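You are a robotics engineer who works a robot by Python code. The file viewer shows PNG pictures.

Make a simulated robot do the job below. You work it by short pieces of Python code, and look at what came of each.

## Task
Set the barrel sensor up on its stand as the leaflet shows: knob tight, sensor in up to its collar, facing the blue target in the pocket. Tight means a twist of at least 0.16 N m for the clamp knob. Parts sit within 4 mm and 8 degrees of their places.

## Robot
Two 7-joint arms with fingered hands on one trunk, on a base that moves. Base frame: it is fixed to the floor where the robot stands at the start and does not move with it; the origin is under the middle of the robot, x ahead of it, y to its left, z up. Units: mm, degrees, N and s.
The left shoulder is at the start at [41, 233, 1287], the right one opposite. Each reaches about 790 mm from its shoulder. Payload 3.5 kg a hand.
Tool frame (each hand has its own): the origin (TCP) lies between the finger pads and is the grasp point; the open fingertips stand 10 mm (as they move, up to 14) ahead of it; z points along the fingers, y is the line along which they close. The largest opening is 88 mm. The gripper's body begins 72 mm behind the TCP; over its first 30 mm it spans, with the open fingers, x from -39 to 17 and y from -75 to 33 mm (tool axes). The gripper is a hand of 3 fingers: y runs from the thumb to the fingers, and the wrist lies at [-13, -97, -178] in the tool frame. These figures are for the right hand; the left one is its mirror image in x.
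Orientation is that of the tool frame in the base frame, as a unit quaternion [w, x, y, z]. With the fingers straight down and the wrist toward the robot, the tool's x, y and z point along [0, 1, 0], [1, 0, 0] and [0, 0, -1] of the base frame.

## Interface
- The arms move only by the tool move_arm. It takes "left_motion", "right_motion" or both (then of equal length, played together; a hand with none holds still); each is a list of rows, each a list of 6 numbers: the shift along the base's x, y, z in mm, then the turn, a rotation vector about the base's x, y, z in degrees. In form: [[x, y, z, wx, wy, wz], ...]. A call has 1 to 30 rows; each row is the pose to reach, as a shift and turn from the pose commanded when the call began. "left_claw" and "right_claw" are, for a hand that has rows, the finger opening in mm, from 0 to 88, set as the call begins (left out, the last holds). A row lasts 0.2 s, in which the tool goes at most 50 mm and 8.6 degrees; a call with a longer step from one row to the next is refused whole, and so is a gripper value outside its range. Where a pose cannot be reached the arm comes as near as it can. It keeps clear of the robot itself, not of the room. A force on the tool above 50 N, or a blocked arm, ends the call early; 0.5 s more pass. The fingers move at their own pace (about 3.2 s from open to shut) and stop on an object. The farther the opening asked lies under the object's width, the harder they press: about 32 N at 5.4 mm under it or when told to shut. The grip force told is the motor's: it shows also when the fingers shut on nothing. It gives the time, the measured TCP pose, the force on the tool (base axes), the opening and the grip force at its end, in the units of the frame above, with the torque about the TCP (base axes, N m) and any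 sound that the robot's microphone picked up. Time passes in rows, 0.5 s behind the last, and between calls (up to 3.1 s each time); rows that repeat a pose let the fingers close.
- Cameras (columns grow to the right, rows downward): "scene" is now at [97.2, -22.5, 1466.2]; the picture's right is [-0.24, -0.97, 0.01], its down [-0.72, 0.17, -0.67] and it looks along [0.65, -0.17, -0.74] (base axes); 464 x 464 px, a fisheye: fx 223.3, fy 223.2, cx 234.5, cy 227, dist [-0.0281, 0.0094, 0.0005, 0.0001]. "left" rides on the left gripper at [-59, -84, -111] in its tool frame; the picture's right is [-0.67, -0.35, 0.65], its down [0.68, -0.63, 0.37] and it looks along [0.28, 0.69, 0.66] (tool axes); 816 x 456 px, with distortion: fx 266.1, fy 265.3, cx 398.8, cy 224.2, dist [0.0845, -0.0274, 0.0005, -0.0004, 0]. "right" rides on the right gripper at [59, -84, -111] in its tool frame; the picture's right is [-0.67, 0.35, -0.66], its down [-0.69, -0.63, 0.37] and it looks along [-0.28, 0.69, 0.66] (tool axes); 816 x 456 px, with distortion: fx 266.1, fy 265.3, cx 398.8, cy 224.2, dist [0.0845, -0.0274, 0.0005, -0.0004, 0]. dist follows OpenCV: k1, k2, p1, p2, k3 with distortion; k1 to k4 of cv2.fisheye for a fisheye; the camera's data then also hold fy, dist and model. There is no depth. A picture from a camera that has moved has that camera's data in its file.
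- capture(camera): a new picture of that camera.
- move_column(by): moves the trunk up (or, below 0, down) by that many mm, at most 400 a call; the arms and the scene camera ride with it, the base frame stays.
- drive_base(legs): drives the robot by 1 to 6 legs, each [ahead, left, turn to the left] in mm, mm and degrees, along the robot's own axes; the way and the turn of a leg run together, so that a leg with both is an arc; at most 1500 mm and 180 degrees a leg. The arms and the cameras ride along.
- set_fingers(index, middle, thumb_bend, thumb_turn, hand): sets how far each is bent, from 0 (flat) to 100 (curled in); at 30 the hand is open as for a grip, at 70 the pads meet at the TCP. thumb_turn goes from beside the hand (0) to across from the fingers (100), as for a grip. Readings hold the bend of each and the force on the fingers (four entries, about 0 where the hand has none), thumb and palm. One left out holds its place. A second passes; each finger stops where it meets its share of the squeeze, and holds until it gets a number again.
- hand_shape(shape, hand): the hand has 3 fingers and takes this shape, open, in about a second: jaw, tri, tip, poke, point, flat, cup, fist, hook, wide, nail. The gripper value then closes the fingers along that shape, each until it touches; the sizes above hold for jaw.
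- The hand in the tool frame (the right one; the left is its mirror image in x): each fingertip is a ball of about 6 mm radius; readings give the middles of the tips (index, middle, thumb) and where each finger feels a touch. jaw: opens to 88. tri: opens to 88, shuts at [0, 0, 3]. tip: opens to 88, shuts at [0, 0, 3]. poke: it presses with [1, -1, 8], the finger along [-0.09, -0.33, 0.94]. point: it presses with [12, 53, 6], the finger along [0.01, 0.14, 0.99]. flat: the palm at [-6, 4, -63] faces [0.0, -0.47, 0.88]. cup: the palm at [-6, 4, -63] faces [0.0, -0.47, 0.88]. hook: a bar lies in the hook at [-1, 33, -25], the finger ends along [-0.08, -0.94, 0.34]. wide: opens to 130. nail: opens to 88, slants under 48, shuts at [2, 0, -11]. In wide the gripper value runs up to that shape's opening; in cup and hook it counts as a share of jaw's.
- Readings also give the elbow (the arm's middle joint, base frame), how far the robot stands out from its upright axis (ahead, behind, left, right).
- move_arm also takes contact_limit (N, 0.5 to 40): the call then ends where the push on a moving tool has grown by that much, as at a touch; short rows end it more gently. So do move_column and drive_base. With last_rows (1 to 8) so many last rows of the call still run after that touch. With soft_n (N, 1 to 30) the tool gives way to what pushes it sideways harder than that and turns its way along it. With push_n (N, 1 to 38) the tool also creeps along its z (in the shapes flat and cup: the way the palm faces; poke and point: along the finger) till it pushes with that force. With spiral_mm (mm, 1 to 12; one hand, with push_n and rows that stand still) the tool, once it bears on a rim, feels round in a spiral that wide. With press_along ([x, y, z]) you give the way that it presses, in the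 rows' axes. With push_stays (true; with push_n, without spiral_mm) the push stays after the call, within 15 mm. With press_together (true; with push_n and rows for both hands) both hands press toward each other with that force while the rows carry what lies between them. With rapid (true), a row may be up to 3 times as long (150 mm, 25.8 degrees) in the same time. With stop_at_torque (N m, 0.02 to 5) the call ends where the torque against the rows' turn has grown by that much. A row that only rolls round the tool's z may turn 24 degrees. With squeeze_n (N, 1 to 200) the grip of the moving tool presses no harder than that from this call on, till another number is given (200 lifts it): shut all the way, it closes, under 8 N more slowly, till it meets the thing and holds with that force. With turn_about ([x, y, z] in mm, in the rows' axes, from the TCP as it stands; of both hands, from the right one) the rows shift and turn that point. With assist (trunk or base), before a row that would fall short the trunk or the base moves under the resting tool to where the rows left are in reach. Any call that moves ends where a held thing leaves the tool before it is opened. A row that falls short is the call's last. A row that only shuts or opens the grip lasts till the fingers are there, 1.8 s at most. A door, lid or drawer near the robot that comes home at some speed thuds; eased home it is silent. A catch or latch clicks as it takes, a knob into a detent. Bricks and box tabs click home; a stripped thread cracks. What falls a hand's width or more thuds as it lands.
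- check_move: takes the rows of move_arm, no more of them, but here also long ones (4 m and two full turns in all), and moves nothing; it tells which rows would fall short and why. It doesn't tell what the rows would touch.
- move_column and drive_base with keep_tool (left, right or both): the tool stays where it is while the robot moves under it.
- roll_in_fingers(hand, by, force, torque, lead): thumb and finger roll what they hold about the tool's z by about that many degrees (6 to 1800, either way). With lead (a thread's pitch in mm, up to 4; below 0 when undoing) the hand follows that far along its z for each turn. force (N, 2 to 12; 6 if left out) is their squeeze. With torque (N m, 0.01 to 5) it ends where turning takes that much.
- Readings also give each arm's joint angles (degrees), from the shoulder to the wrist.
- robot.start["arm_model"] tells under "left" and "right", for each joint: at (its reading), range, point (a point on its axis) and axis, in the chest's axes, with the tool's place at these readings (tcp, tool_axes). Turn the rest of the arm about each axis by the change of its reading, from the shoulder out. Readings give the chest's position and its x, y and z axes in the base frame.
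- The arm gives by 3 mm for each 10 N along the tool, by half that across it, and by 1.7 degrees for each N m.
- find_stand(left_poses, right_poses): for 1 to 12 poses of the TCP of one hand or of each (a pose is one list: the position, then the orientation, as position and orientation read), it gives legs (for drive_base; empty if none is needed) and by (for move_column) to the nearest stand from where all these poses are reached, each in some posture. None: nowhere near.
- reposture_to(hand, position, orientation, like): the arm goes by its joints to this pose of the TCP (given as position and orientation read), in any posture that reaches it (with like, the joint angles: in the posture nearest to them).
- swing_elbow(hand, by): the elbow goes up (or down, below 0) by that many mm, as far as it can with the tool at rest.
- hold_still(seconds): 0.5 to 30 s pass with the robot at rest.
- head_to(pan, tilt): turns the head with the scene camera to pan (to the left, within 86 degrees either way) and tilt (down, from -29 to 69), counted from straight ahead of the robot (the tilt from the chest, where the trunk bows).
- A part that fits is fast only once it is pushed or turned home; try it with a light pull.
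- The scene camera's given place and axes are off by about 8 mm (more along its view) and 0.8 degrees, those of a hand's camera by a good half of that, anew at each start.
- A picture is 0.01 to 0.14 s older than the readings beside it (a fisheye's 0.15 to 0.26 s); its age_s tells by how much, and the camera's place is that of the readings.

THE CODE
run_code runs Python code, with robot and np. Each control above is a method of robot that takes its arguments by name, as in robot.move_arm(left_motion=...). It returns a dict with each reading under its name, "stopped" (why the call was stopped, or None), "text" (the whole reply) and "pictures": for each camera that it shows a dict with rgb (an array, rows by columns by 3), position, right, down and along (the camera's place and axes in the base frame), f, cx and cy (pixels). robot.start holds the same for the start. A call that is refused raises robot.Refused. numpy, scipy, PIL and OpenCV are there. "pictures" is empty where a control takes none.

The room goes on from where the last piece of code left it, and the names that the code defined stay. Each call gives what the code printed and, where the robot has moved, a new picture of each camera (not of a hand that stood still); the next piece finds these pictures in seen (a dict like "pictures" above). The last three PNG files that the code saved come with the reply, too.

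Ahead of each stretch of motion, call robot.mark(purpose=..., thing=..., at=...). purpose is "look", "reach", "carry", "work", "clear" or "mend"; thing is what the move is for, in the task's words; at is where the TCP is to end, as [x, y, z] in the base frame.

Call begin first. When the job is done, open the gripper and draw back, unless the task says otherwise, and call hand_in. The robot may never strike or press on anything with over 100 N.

Request:
begin()

```text
The code runs in /workdir/runs/start0.
t: 0.0
left_position: [559.3, 39.6, 1118.6]
left_orientation: [-0.001, 0.707, 0.707, 0.0]
left_force: [-0.1, -0.4, 0.4]
left_torque: [-0.01, 0.04, 0.02]
left_opening: 87.3
left_grip_force: 0.0
left_shape: jaw
left_bend: [30.0, 30.0, 30.0, 97.0]
left_finger forces: [0.0, 0.0, 0.1, 0.0, 0.0, 0.0]
left_fingertips: [[-5.2, 49.6, 1.8], [8.8, 50.0, 2.4], [0.3, -49.8, 1.1]]
left_joint angles: [102.8, 39.7, -92.9, 90.1, 90.1, -76.3, 102.2]
left_elbow: [325.0, 299.4, 1361.5]
right_position: [372.6, -282.6, 1221.4]
right_orientation: [-0.001, 0.708, 0.706, 0.0]
right_force: [-0.8, -0.1, -0.6]
right_torque: [-0.05, -0.02, 0.02]
right_opening: 87.7
right_grip_force: 0.0
right_shape: jaw
right_bend: [30.0, 30.0, 30.0, 97.0]
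right_finger forces: [0.0, 0.0, 0.0, 0.1, 0.0, 0.0]
right_fingertips: [[5.2, 48.7, 1.6], [-8.7, 50.9, 3.4], [-0.3, -50.1, 1.5]]
right_joint angles: [2.2, 130.8, 14.9, 132.0, 112.7, -56.7, 73.8]
right_elbow: [53.3, -464.9, 1466.0]
trunk travel left (down, up): [-340.0, 115.0]
robot x, y, heading: [-3.9, -0.7, 0.1]
stands out: [623.0, 230.0, 368.0, 542.0]
chest position: [-15.6, -1.7, 1264.5]
chest axes: [[0.9992, 0.0, -0.0388], [0.0, 1.0, 0.0009], [0.0388, -0.0009, 0.9992]]
head pan, tilt: [-13.8, 45.6]
at 0 s; pictures: scene, right, left
```

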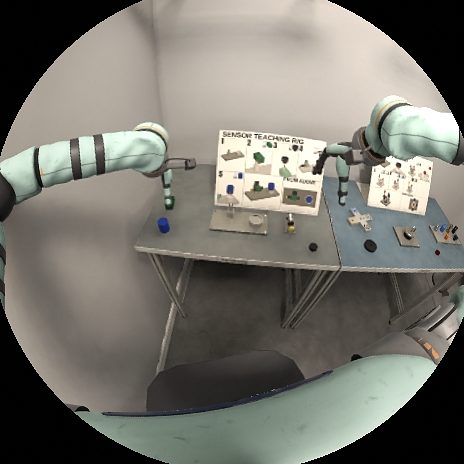

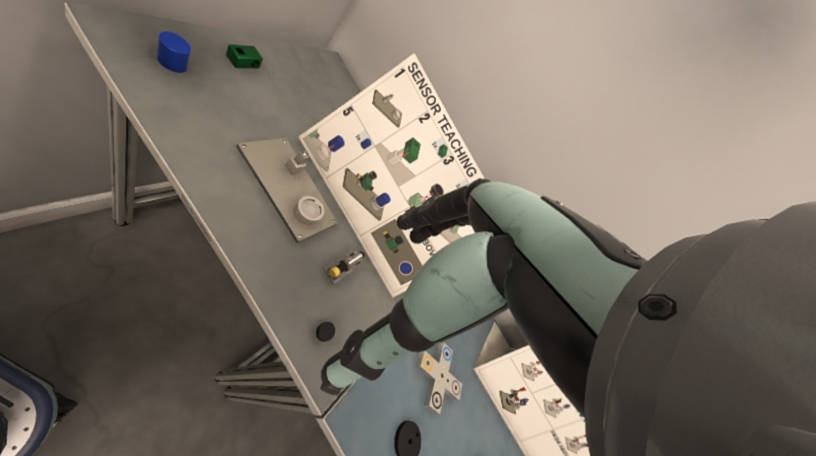

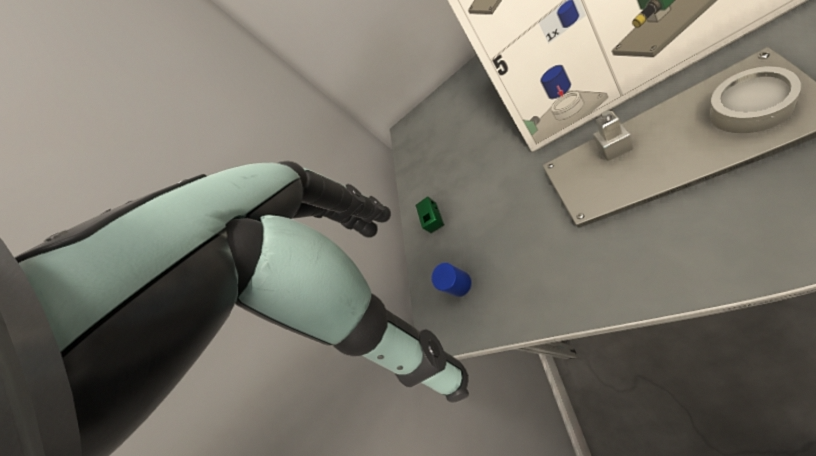

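```python
import cv2, json, os
from PIL import Image
print(os.getcwd(), os.listdir('.'))
S=robot.start
print(S.keys())
for k,p in S['pictures'].items():
    print(k,{a:(b if a!='rgb' else b.shape) for a,b in p.items()})
print(S['arm_model'])
def crop(p,x0,y0,x1,y1,s=4,name='c.png',grid=False):
    im=p['rgb'][y0:y1,x0:x1]
    im=cv2.resize(im,None,fx=s,fy=s,interpolation=cv2.INTER_CUBIC)
    Image.fromarray(im).save(name)
crop(S['pictures']['scene'],130,110,350,280,5,'a.png')
crop(S['pictures']['right'],220,40,500,350,4,'b.png')
crop(S['pictures']['left'],400,0,816,320,3,'c.png')
```

```text
/workdir/runs/start0 ['now.json', '.link', '.new', '.mark', '.shown', 'printed.txt', 'pics']
dict_keys(['stopped', 'text', 't', 'left_position', 'left_orientation', 'left_force', 'left_torque', 'left_opening', 'left_grip_force', 'left_shape', 'left_bend', 'left_finger forces', 'left_fingertips', 'left_joint angles', 'left_elbow', 'right_position', 'right_orientation', 'right_force', 'right_torque', 'right_opening', 'right_grip_force', 'right_shape', 'right_bend', 'right_finger forces', 'right_fingertips', 'right_joint angles', 'right_elbow', 'trunk travel left (down, up)', 'robot x, y, heading', 'stands out', 'chest position', 'chest axes', 'head pan, tilt', 'pictures', 'arm_model'])
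scene {'position': array([  97.2,  -22.5, 1466.2]), 'right': array([-0.239 , -0.971 ,  0.0084]), 'down': array([-0.7205,  0.1715, -0.6719]), 'along': array([ 0.651 , -0.1666, -0.7406]), 'f': 223.3, 'cx': 234.5, 'cy': 227.0, 'fy': 223.2, 'dist': array([-0.0281,  0.0094,  0.0005,  0.0001]), 'model': 'fisheye', 'age_s': 0.223, 'rgb': (464, 464, 3)}
right {'position': array([ 290.3, -223.7, 1331.8]), 'right': array([ 0.3489, -0.6715,  0.6538]), 'down': array([-0.6305, -0.6842, -0.3663]), 'along': array([ 0.6933, -0.2844, -0.6621]), 'f': 266.1, 'cx': 398.8, 'cy': 224.2, 'fy': 265.3, 'dist': array([ 0.0845, -0.0274,  0.0005, -0.0004,  0.    ]), 'model': 'radial', 'age_s': 0.106, 'rgb': (456, 816, 3)}
left {'position': array([ 474.9,  -19.4, 1229.9]), 'right': array([-0.3485, -0.6693, -0.6561]), 'down': array([-0.6299,  0.6856, -0.3648]), 'along': array([ 0.6941,  0.2862, -0.6606]), 'f': 266.1, 'cx': 398.8, 'cy': 224.2, 'fy': 265.3, 'dist': array([ 0.0845, -0.0274,  0.0005, -0.0004,  0.    ]), 'model': 'radial', 'age_s': 0.104, 'rgb': (456, 816, 3)}
{'left': {'at': [102.84, 39.71, -92.91, 90.07, 90.08, -76.35, 102.19], 'range': [[-66.0, 170.0], [-23.0, 147.0], [-147.0, 147.0], [2.0, 144.0], [-164.0, 164.0], [-164.0, 164.0], [-172.0, 172.0]], 'point': [[37.3, 174.2, 1.0], [56.7, 234.4, 24.2], [138.0, 262.0, 52.3], [338.8, 300.6, 111.0], [399.9, 227.8, 98.2], [474.5, 54.3, 52.1], [509.3, 54.3, 9.5]], 'axis': [[0.0006, -0.9556, -0.2946], [-0.2242, -0.2873, 0.9313], [-0.9, -0.3055, -0.3109], [0.2049, 0.333, -0.9204], [-0.3837, 0.8924, 0.2374], [-0.9719, 0.1823, -0.1492], [-0.6333, 0.0004, 0.7739]], 'slides': [False, False, False, False, False, False, False], 'tcp': [578.4, 41.5, -121.7], 'tool_axes': [[-0.0005, 1.0, -0.0009], [0.9992, 0.0005, 0.0401], [0.0401, -0.0009, -0.9992]]},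 'right': {'at': [2.25, 130.79, 14.94, 131.97, 112.68, -56.74, 73.78], 'range': [[-66.0, 170.0], [-23.0, 147.0], [-147.0, 147.0], [2.0, 144.0], [-164.0, 164.0], [-164.0, 164.0], [-172.0, 172.0]], 'point': [[37.3, -171.8, 1.3], [38.1, -239.2, 1.4], [36.5, -307.6, 60.4], [60.5, -461.9, 204.9], [144.7, -416.1, 199.3], [285.0, -291.8, 148.0], [319.9, -291.8, 105.5]], 'axis': [[-0.0007, -0.9551, 0.2964], [-0.9991, -0.0116, -0.0396], [-0.0171, -0.7566, 0.6537], [-0.2938, 0.6287, 0.72], [0.722, 0.6396, -0.2639], [0.9597, -0.2433, 0.1405], [0.6342, -0.0007, -0.7732]], 'slides': [False, False, False, False, False, False, False], 'tcp': [389.1, -279.2, -25.7], 'tool_axes': [[0.0015, 1.0, 0.0003], [0.9992, -0.0015, 0.0411], [0.0411, 0.0002, -0.9992]]}}
at 0 s; pictures: a.png, b.png, c.png
```

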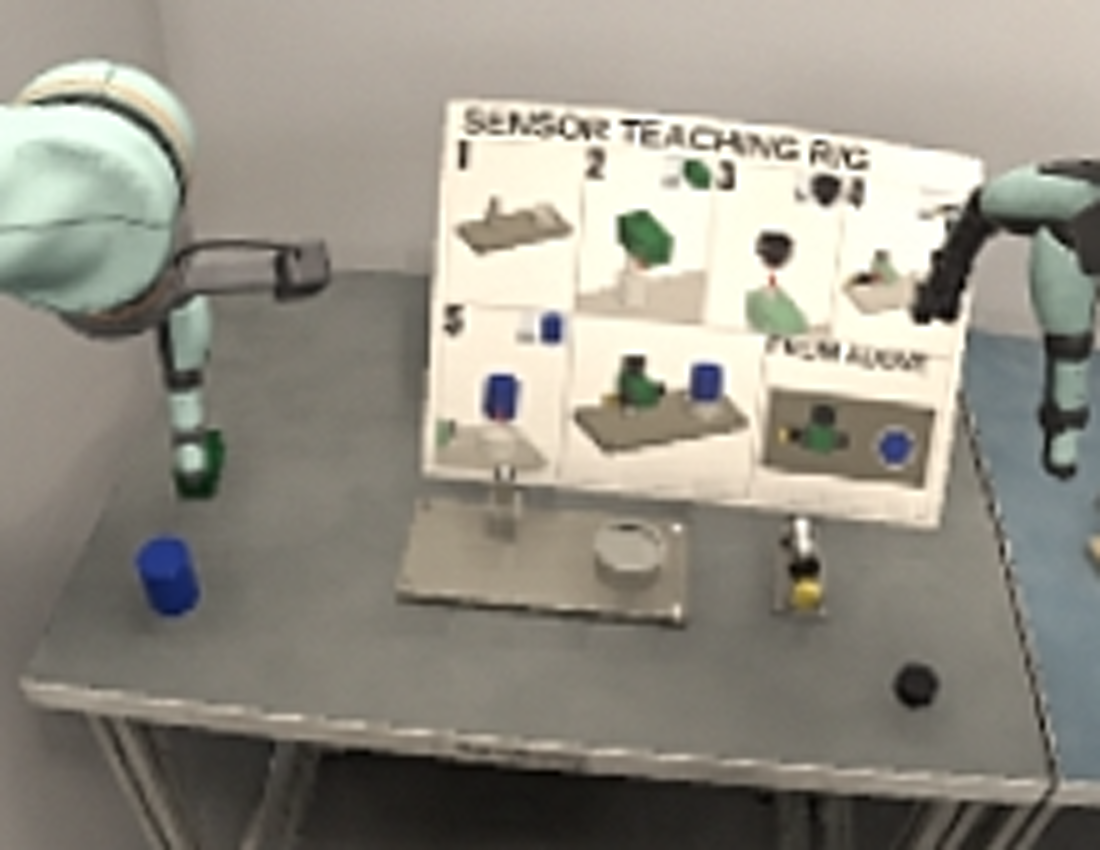

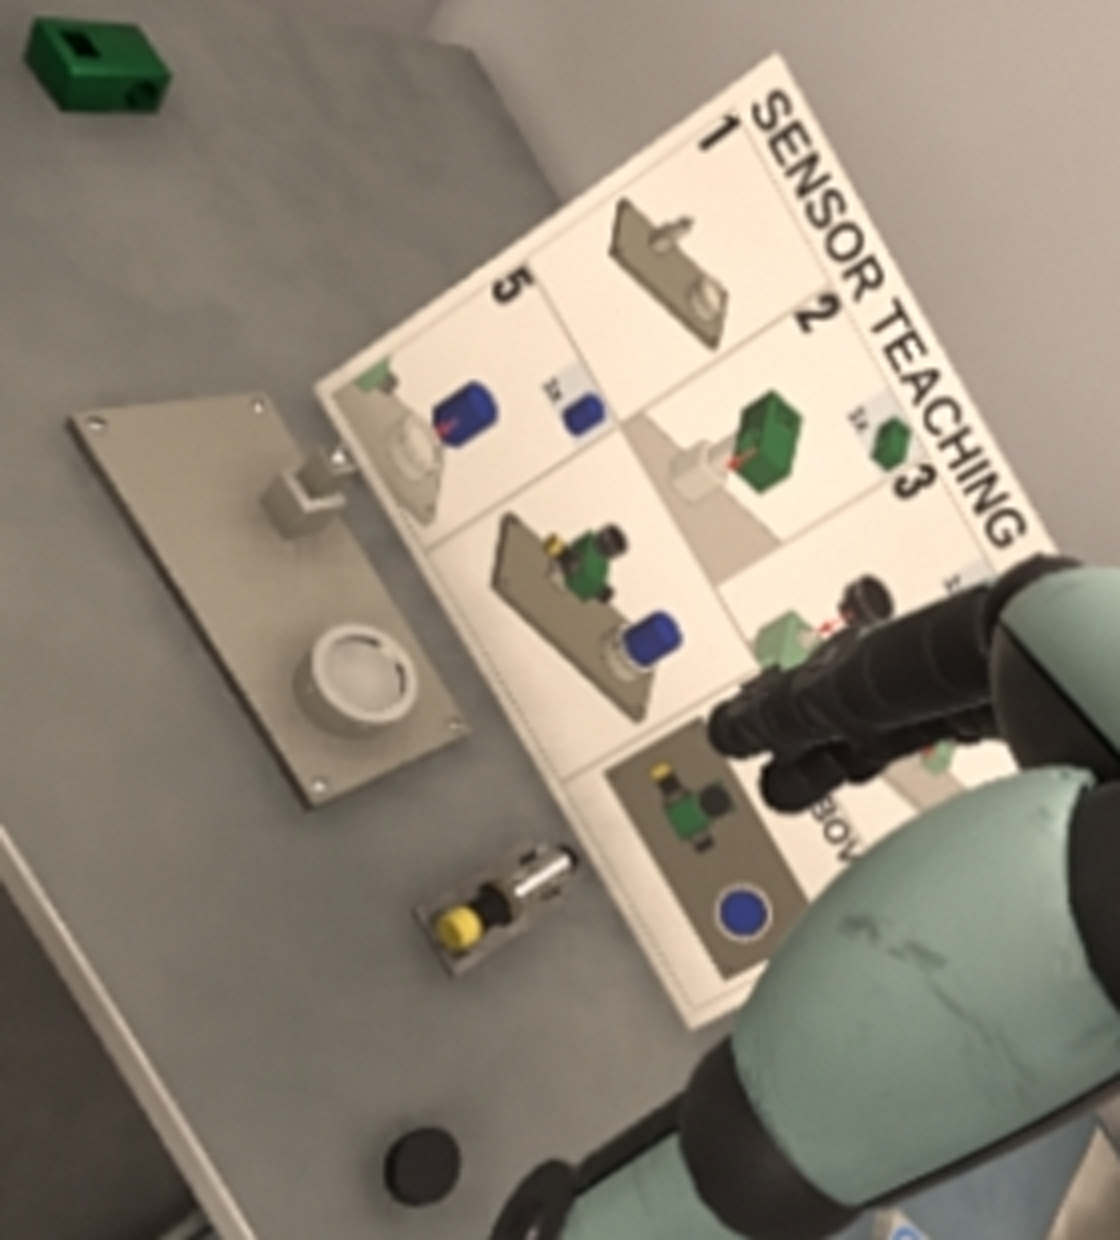

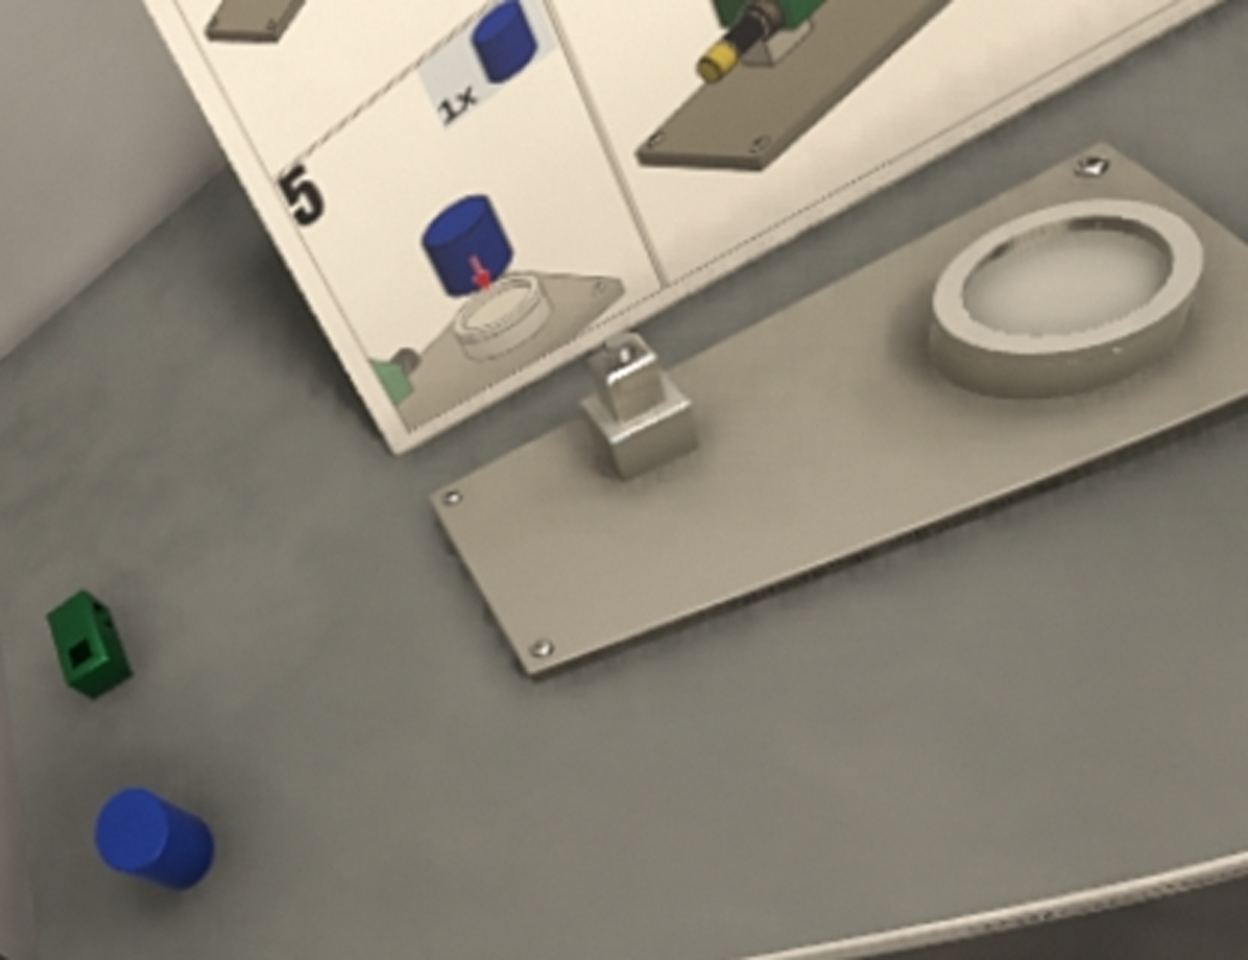

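```python
from scipy.spatial.transform import Rotation as Rot
from scipy.optimize import least_squares
np.set_printoptions(precision=2,suppress=True,linewidth=160)
def KD(p):
    return np.array([[p['f'],0,p['cx']],[0,p.get('fy',p['f']),p['cy']],[0,0,1.]]),np.array(p['dist'],float)
def RC(p): return np.array([p['right'],p['down'],p['along']],float).T
def ray(p,uv):
    K,D=KD(p); pts=np.array(uv,float).reshape(-1,1,2)
    if p['model']=='fisheye': n=cv2.fisheye.undistortPoints(pts,K,D)
    else: n=cv2.undistortPointsIter(pts,K,D,None,None,(cv2.TERM_CRITERIA_COUNT|cv2.TERM_CRITERIA_EPS,100,1e-9)) if hasattr(cv2,'undistortPointsIter') else cv2.undistortPoints(pts,K,D)
    n=n.reshape(-1,2); d=np.c_[n,np.ones(len(n))]@RC(p).T
    d/=np.linalg.norm(d,axis=1)[:,None]
    return d if len(d)>1 else d[0]
def proj(p,X):
    X=np.array(X,float); sh=X.shape[:-1]; X=X.reshape(-1,3)
    c=(X-np.array(p['position']))@RC(p); K,D=KD(p)
    if p['model']=='fisheye':
        r=np.hypot(c[:,0],c[:,1])+1e-12; th=np.arctan2(r,c[:,2]); td=th*(1+D[0]*th**2+D[1]*th**4+D[2]*th**6+D[3]*th**8)
        x=c[:,0]/r*td; y=c[:,1]/r*td
    else:
        z=np.maximum(c[:,2],1e-6); a=c[:,0]/z; b=c[:,1]/z; r2=a*a+b*b; bad=r2>3.6; r2=np.minimum(r2,3.6)
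        g=1+D[0]*r2+D[1]*r2**2+D[4]*r2**3
        x=a*g+2*D[2]*a*b+D[3]*(r2+2*a*a); y=b*g+D[2]*(r2+2*b*b)+2*D[3]*a*b
        x[bad]=-50;y[bad]=-50
    return np.c_[x*K[0,0]+K[0,2],y*K[1,1]+K[1,2]].reshape(sh+(2,))
def onz(p,uv,z):
    d=np.atleast_2d(ray(p,uv)); o=np.array(p['position']); X=o+d*((z-o[2])/d[:,2])[:,None]
    return X if len(X)>1 else X[0]
def tri(obs):
    A=np.zeros((3,3));b=np.zeros(3)
    for p,uv in obs:
        d=ray(p,uv);M=np.eye(3)-np.outer(d,d);A+=M;b+=M@np.array(p['position'])
    X=np.linalg.solve(A,b)
    return X,[np.round(proj(p,X)-np.array(uv),1) for p,uv in obs]
def uncrop(x0,y0,s): return lambda u,v:(x0+(u+.5)/s-.5,y0+(v+.5)/s-.5)
P0=S['pictures']; sc,r0,l0=P0['scene'],P0['right'],P0['left']
A=uncrop(130,110,5);B=uncrop(220,40,4);C=uncrop(400,0,3)
pts={
'screwNL':[(r0,B(96,423)),(l0,C(541,648))],
'screwFL':[(r0,B(259,405)),(l0,C(452,497))],
'screwFR':[(r0,B(452,726)),(l0,C(1092,166)),(sc,A(677,527))],
'screwNR':[(r0,B(319,785)),(sc,A(677,611))],
'posttop':[(r0,B(341,457)),(l0,C(625,353)),(sc,A(505,471))],
'pocket':[(r0,B(363,673)),(l0,C(1068,275)),(sc,A(630,546))],
'bluetop':[(r0,(173,42)),(l0,C(135,830)),(sc,A(163,557))],
'sqhole':[(r0,B(80,43)),(l0,C(79,654))],
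'leafBL':[(r0,B(316,387)),(l0,C(396,454)),(sc,A(424,474))],
'leafTL':[(r0,B(777,53)),(sc,A(449,101))],
'leafBR':[(r0,B(692,1029)),(sc,A(936,527))],
'knob':[(r0,B(424,1164)),(sc,A(916,682))],
'yellow':[(r0,B(458,928)),(sc,A(806,594))],
'tableNL':[(r0,(66,5)),(sc,A(22,678))],
}
for k,o in pts.items(): print(k,*tri(o))
a=robot.capture(camera='right'); print(a.keys()); b=a['pictures']['right']['rgb']; print(np.abs(b.astype(int)-r0['rgb']).mean())
```

```text
screwNL [634.36 -77.34 866.2 ] [array([ 1.9, -0.3]), array([0.8, 2.5])]
screwFL [ 713.85 -106.82  866.89] [array([ 2.2, -0.9]), array([1.5, 3.1])]
screwFR [ 637.57 -282.95  882.46] [array([ 2.2, -3.6]), array([1.1, 5.2]), array([1.3, 0.8])]
screwNR [ 557.42 -253.48  883.28] [array([ 0.7, -2.8]), array([1. , 1.1])]
posttop [ 669.1  -157.48  934.33] [array([ 2.2, -3.2]), array([0. , 2.8]), array([1.1, 1.2])]
pocket [ 607.01 -233.41  904.91] [array([ 2.2, -3.1]), array([0.7, 5.1]), array([1.1, 0.7])]
bluetop [671.74  97.07 903.41] [array([ 2.2, -4. ]), array([ 1.1, -0.3]), array([0.4, 1.7])]
sqhole [814.12  84.09 862.23] [array([ 2. , -0.6]), array([1., 2.])]
leafBL [ 759.92 -110.75  862.91] [array([ 2. , -2.4]), array([0.2, 2.3]), array([0.8, 0.9])]
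leafTL [ 911.95 -164.4  1115.35] [array([ 2.4, -1.6]), array([-0.2,  1.3])]
leafBR [ 581.08 -475.44  897.24] [array([-0.3, -2.2]), array([1. , 0.5])]
knob [ 444.69 -382.28  906.4 ] [array([-0.4, -2.4]), array([1. , 0.4])]
yellow [ 534.17 -338.75  905.43] [array([ 0.2, -2.6]), array([1. , 0.8])]
tableNL [622.48 218.03 853.75] [array([ 2.5, -5.1]), array([1. , 2.1])]
dict_keys(['stopped', 'text', 'taken', 'pictures'])
6.176953438539158
at 0 s; pictures: none, as the robot has not moved
```

```python
import time
def cap(cam,n=6):
    ps=[robot.capture(camera=cam)['pictures'][cam] for _ in range(n)]
    p=dict(ps[0]); st=np.array([q['rgb'] for q in ps],float)
    p['rgb']=np.clip(st.mean(0)+.5,0,255).astype(np.uint8); p['sd']=st.std(0).mean()
    return p
t0=time.time()
sc1=cap('scene',10);r1=cap('right',10);l1=cap('left',10)
print(time.time()-t0, sc1['sd'], r1['sd'], l1['sd'])
print(a['text'])
def view(p,target,fov=20,size=900,up=(0,0,1),name=None,gamma=1.0,h=None):
    # virtual pinhole view from the same camera centre
    o=np.array(p['position'],float); z=np.array(target,float)-o; z/=np.linalg.norm(z)
    x=np.cross(z,up); x/=np.linalg.norm(x); y=np.cross(z,x)
    h=h or size
    f=size/2/np.tan(np.radians(fov/2)); u,v=np.meshgrid(np.arange(size)-size/2,np.arange(h)-h/2)
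    D=z*f+u[...,None]*x+v[...,None]*y
    m=proj(p,o+D).astype(np.float32)
    im=cv2.remap(p['rgb'],m[...,0],m[...,1],cv2.INTER_CUBIC)
    if gamma!=1: im=(255*(im/255.)**gamma).astype(np.uint8)
    q=dict(position=o,right=x,down=y,along=z,f=f,fy=f,cx=size/2,cy=h/2,dist=np.zeros(5),model='radial',rgb=im,src=p)
    if name: Image.fromarray(im).save(name)
    return q
va=view(r1,[740,-290,1000],55,1300,name='a.png',h=1000)
vb=view(sc1,[740,-320,1000],36,1300,name='b.png',h=1000)
vc=view(l1,[814,80,855],14,800,name='c.png',gamma=.6)
```

```text
16.207458019256592 0.6900480735439926 4.983542643356421 4.829705744717672
taken
at 0 s; pictures: a.png, b.png, c.png
```

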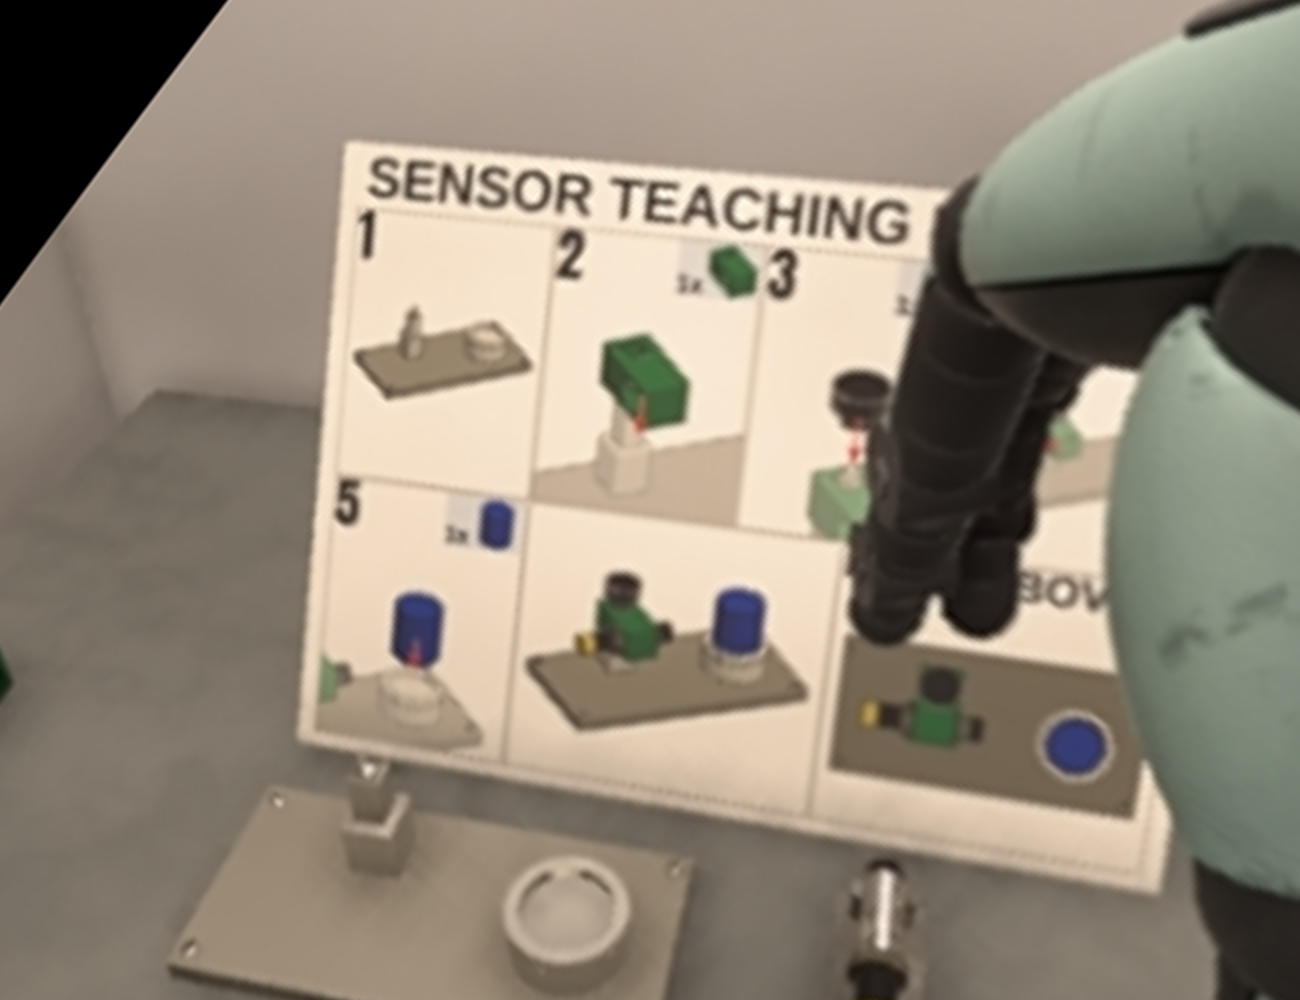

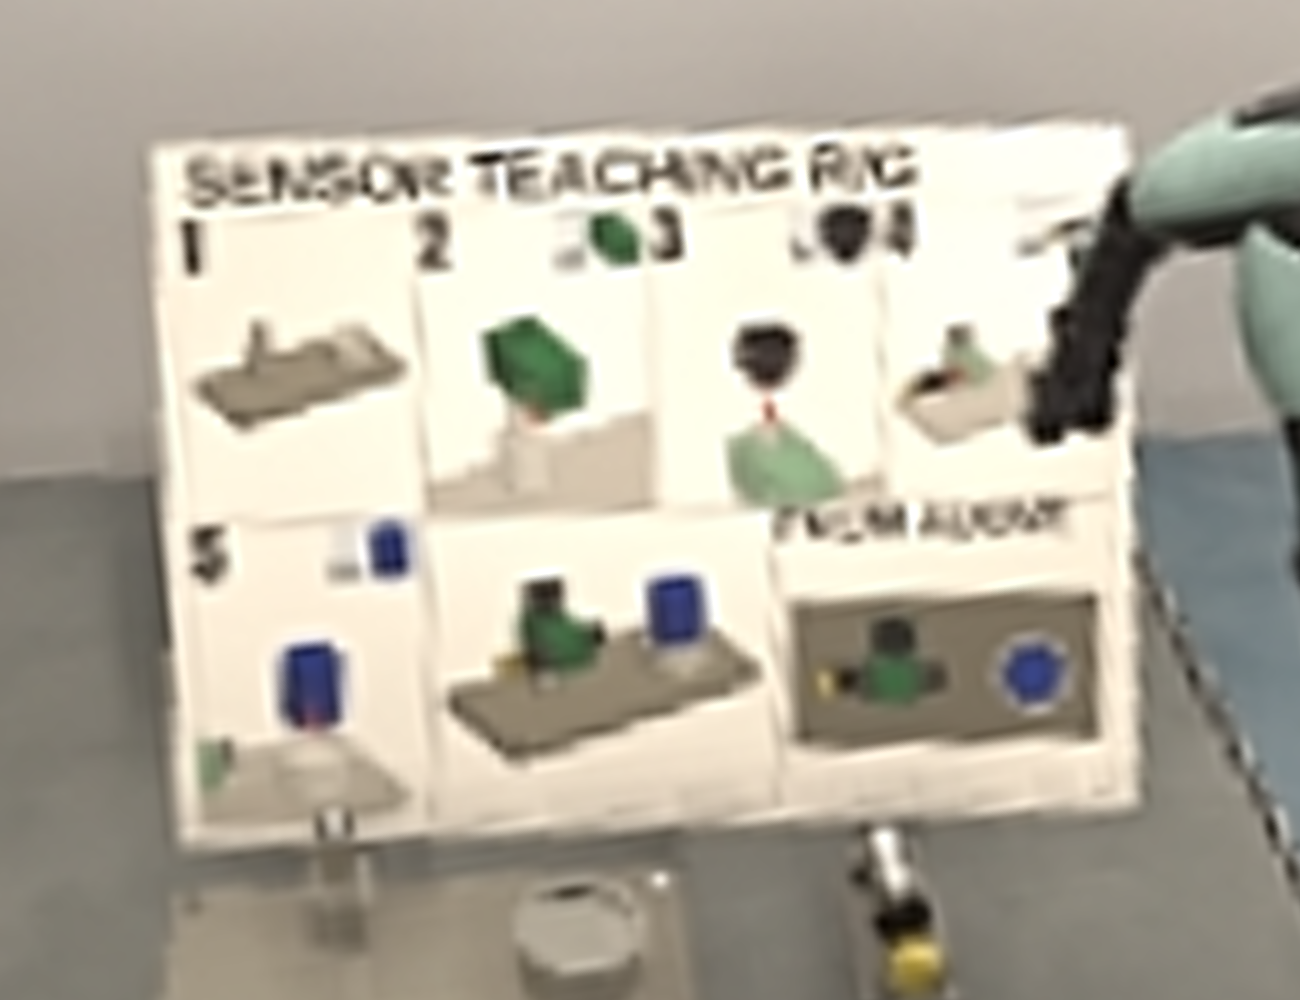

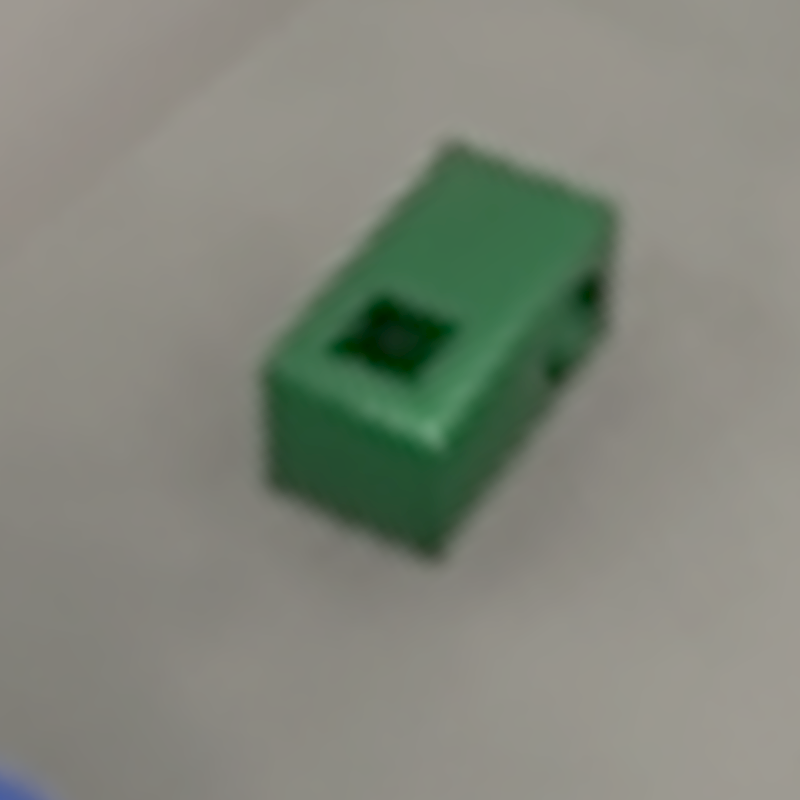

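```python
def sheet(vs,name,cols=2):
    ims=[v['rgb'] if isinstance(v,dict) else v for v in vs]
    while len(ims)%cols: ims.append(np.zeros_like(ims[0]))
    Image.fromarray(np.vstack([np.hstack(ims[i:i+cols]) for i in range(0,len(ims),cols)])).save(name)
v_r_plate=view(r1,[635,-180,885],26,1300,name='a.png',h=800)
v_l_plate=view(l1,[635,-180,880],32,1300,name='b.png',h=1000)
vs=[view(r1,[814,80,855],11,600,gamma=.6),view(r1,[560,-350,900],13,600,gamma=.7),view(r1,[445,-382,900],10,600,gamma=.5),view(r1,[672,97,880],11,600,gamma=.7)]
sheet(vs,'c.png')
```

```text
at 0 s; pictures: a.png, b.png, c.png
```

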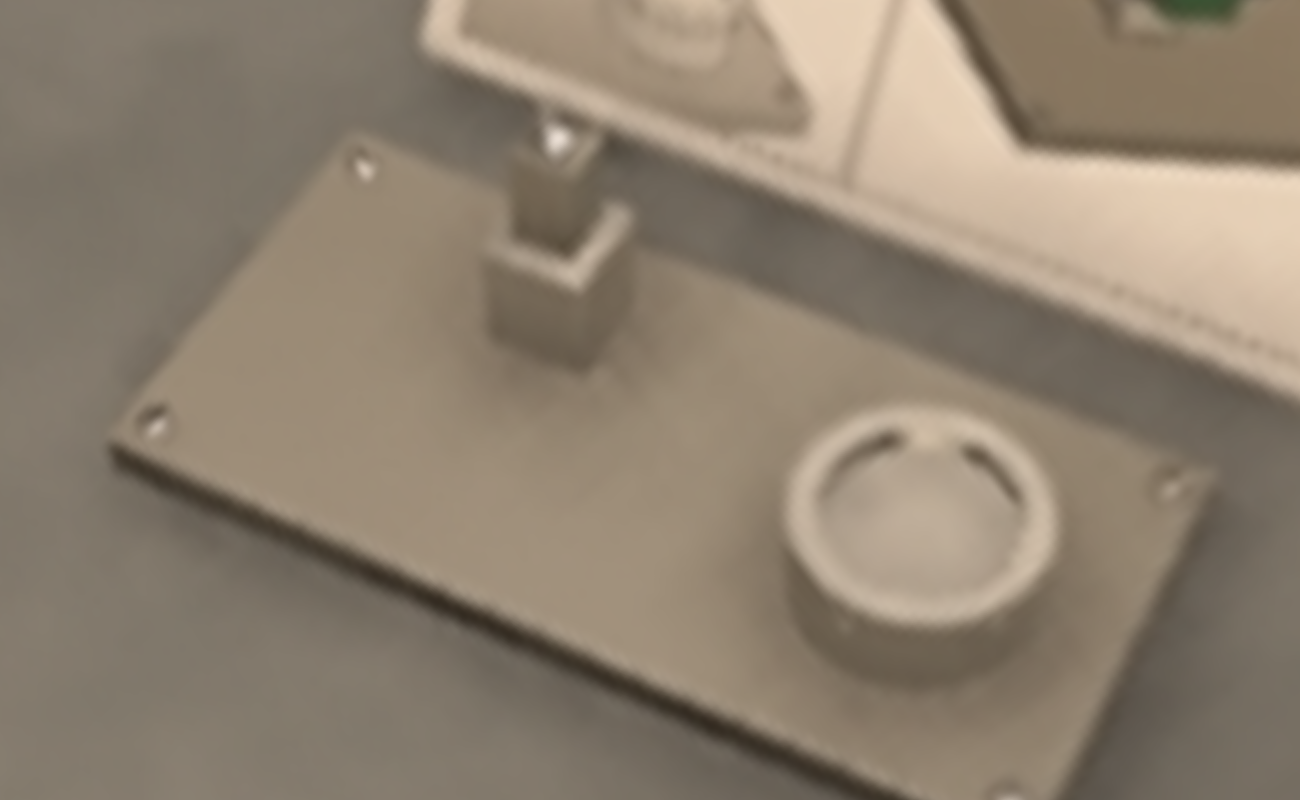

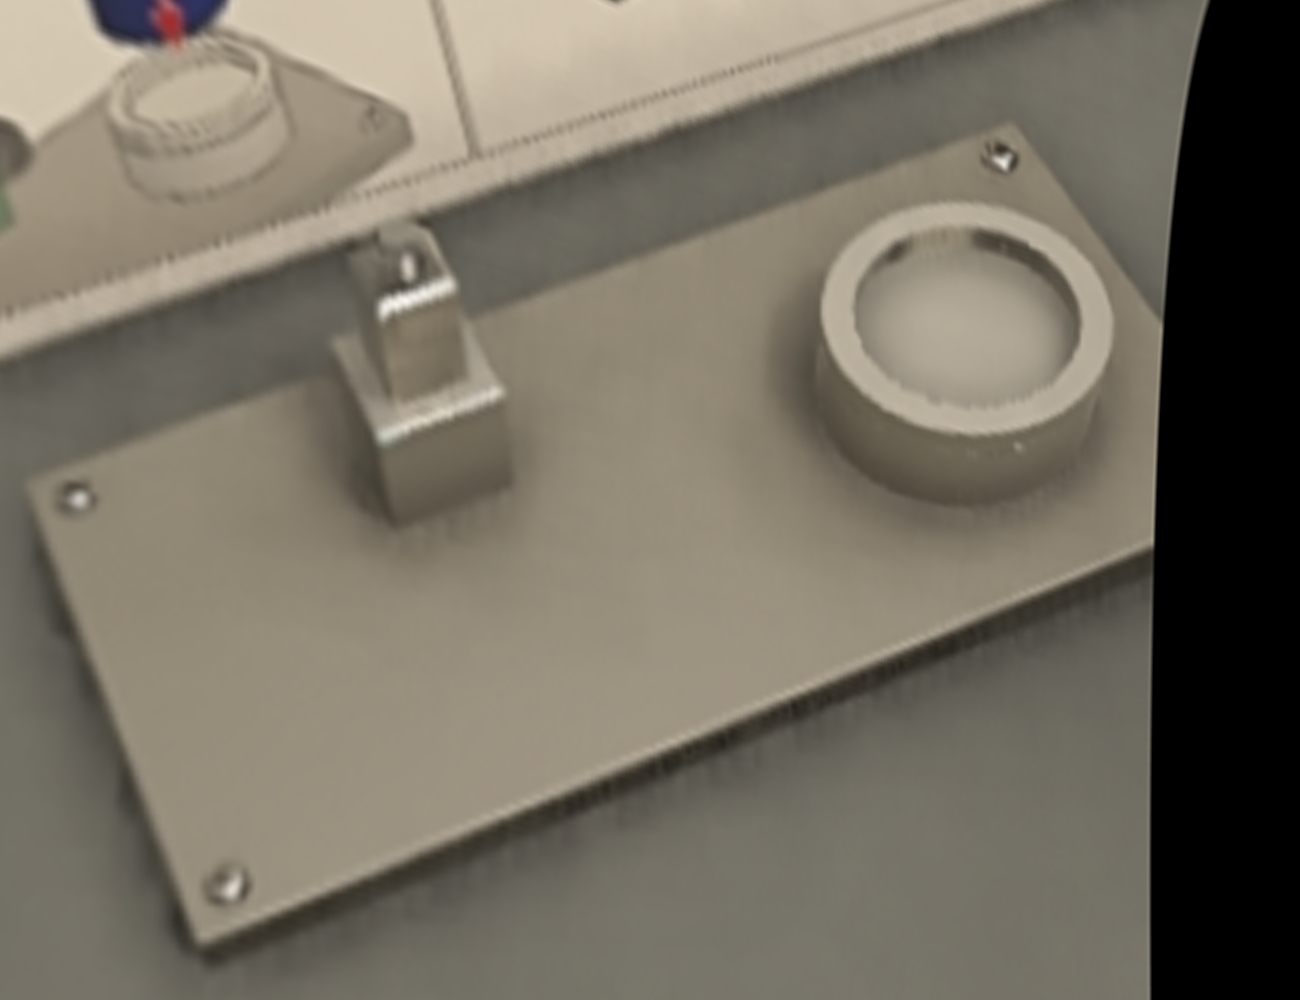

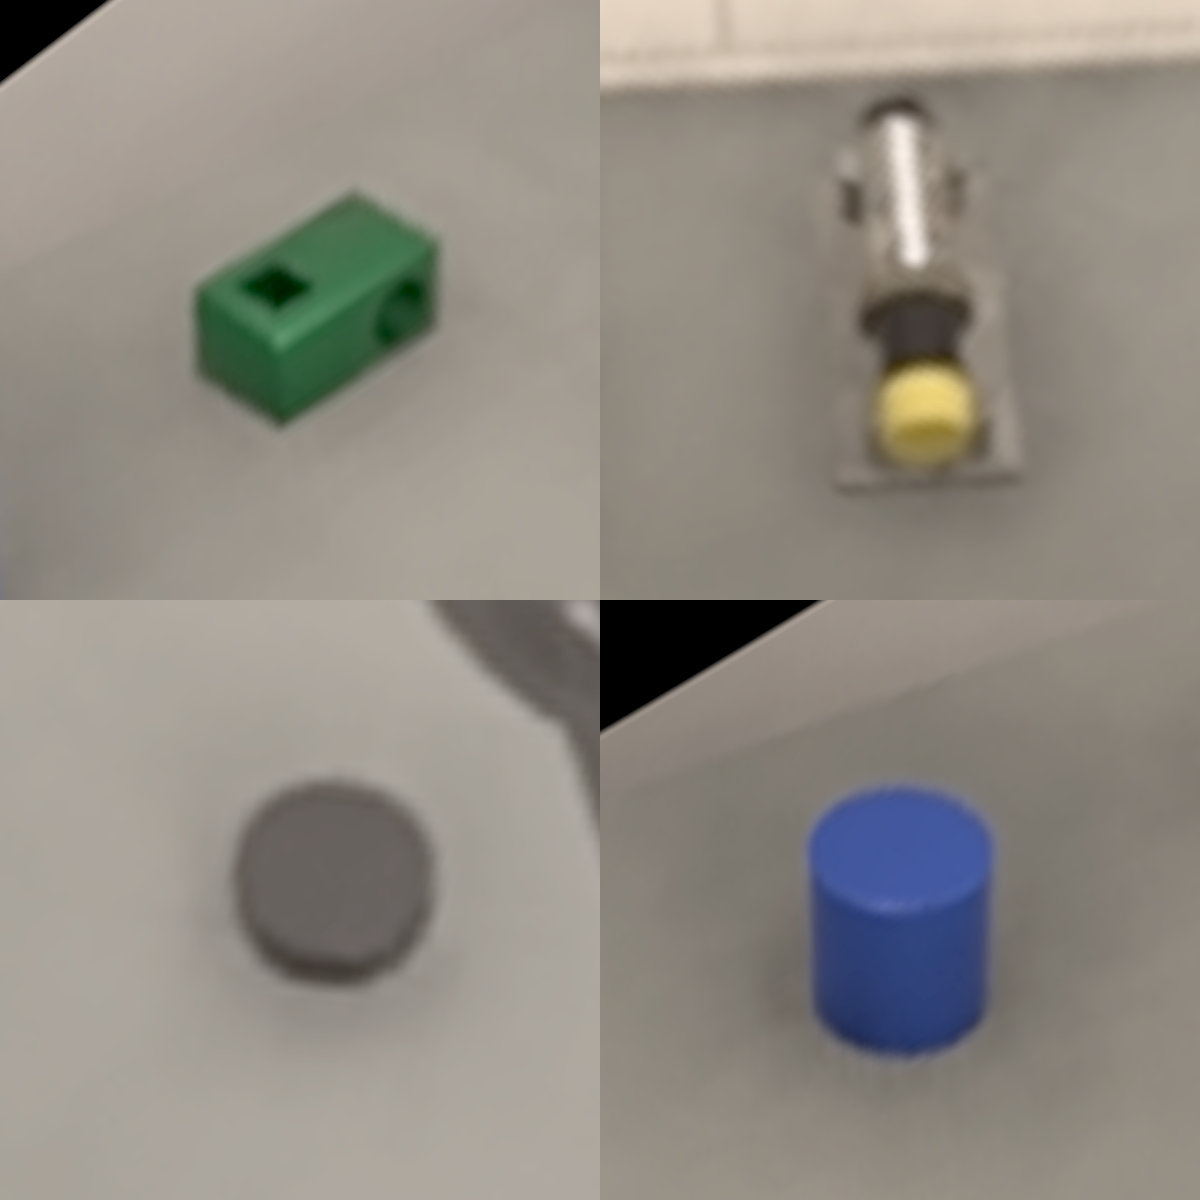

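```python
v_r_blk,v_r_sen,v_r_knob,v_r_blue=vs
v_l_blk=vc; v_r_leaf=va; v_s_leaf=vb
v_s_plate=view(sc1,[600,-250,880],32,1300,name='a.png',h=800)
v_l_blue=view(l1,[672,97,880],16,600,gamma=.7); v_s_blue=view(sc1,[700,120,870],20,600,gamma=.8)
def cropv(p,x0,y0,x1,y1,s,gamma=1.):
    im=cv2.resize(p['rgb'][y0:y1,x0:x1],None,fx=s,fy=s,interpolation=cv2.INTER_CUBIC)
    return (255*(im/255.)**gamma).astype(np.uint8)
sheet([v_l_blue,v_s_blue],'b.png')
sheet([cropv(r1,385,190,460,265,8,.6),cropv(r1,305,335,380,410,8,.6),cropv(l1,330,175,405,250,8,.6),cropv(l1,410,340,485,415,8,.6)],'c.png')
```

```text
at 0 s; pictures: a.png, b.png, c.png
```

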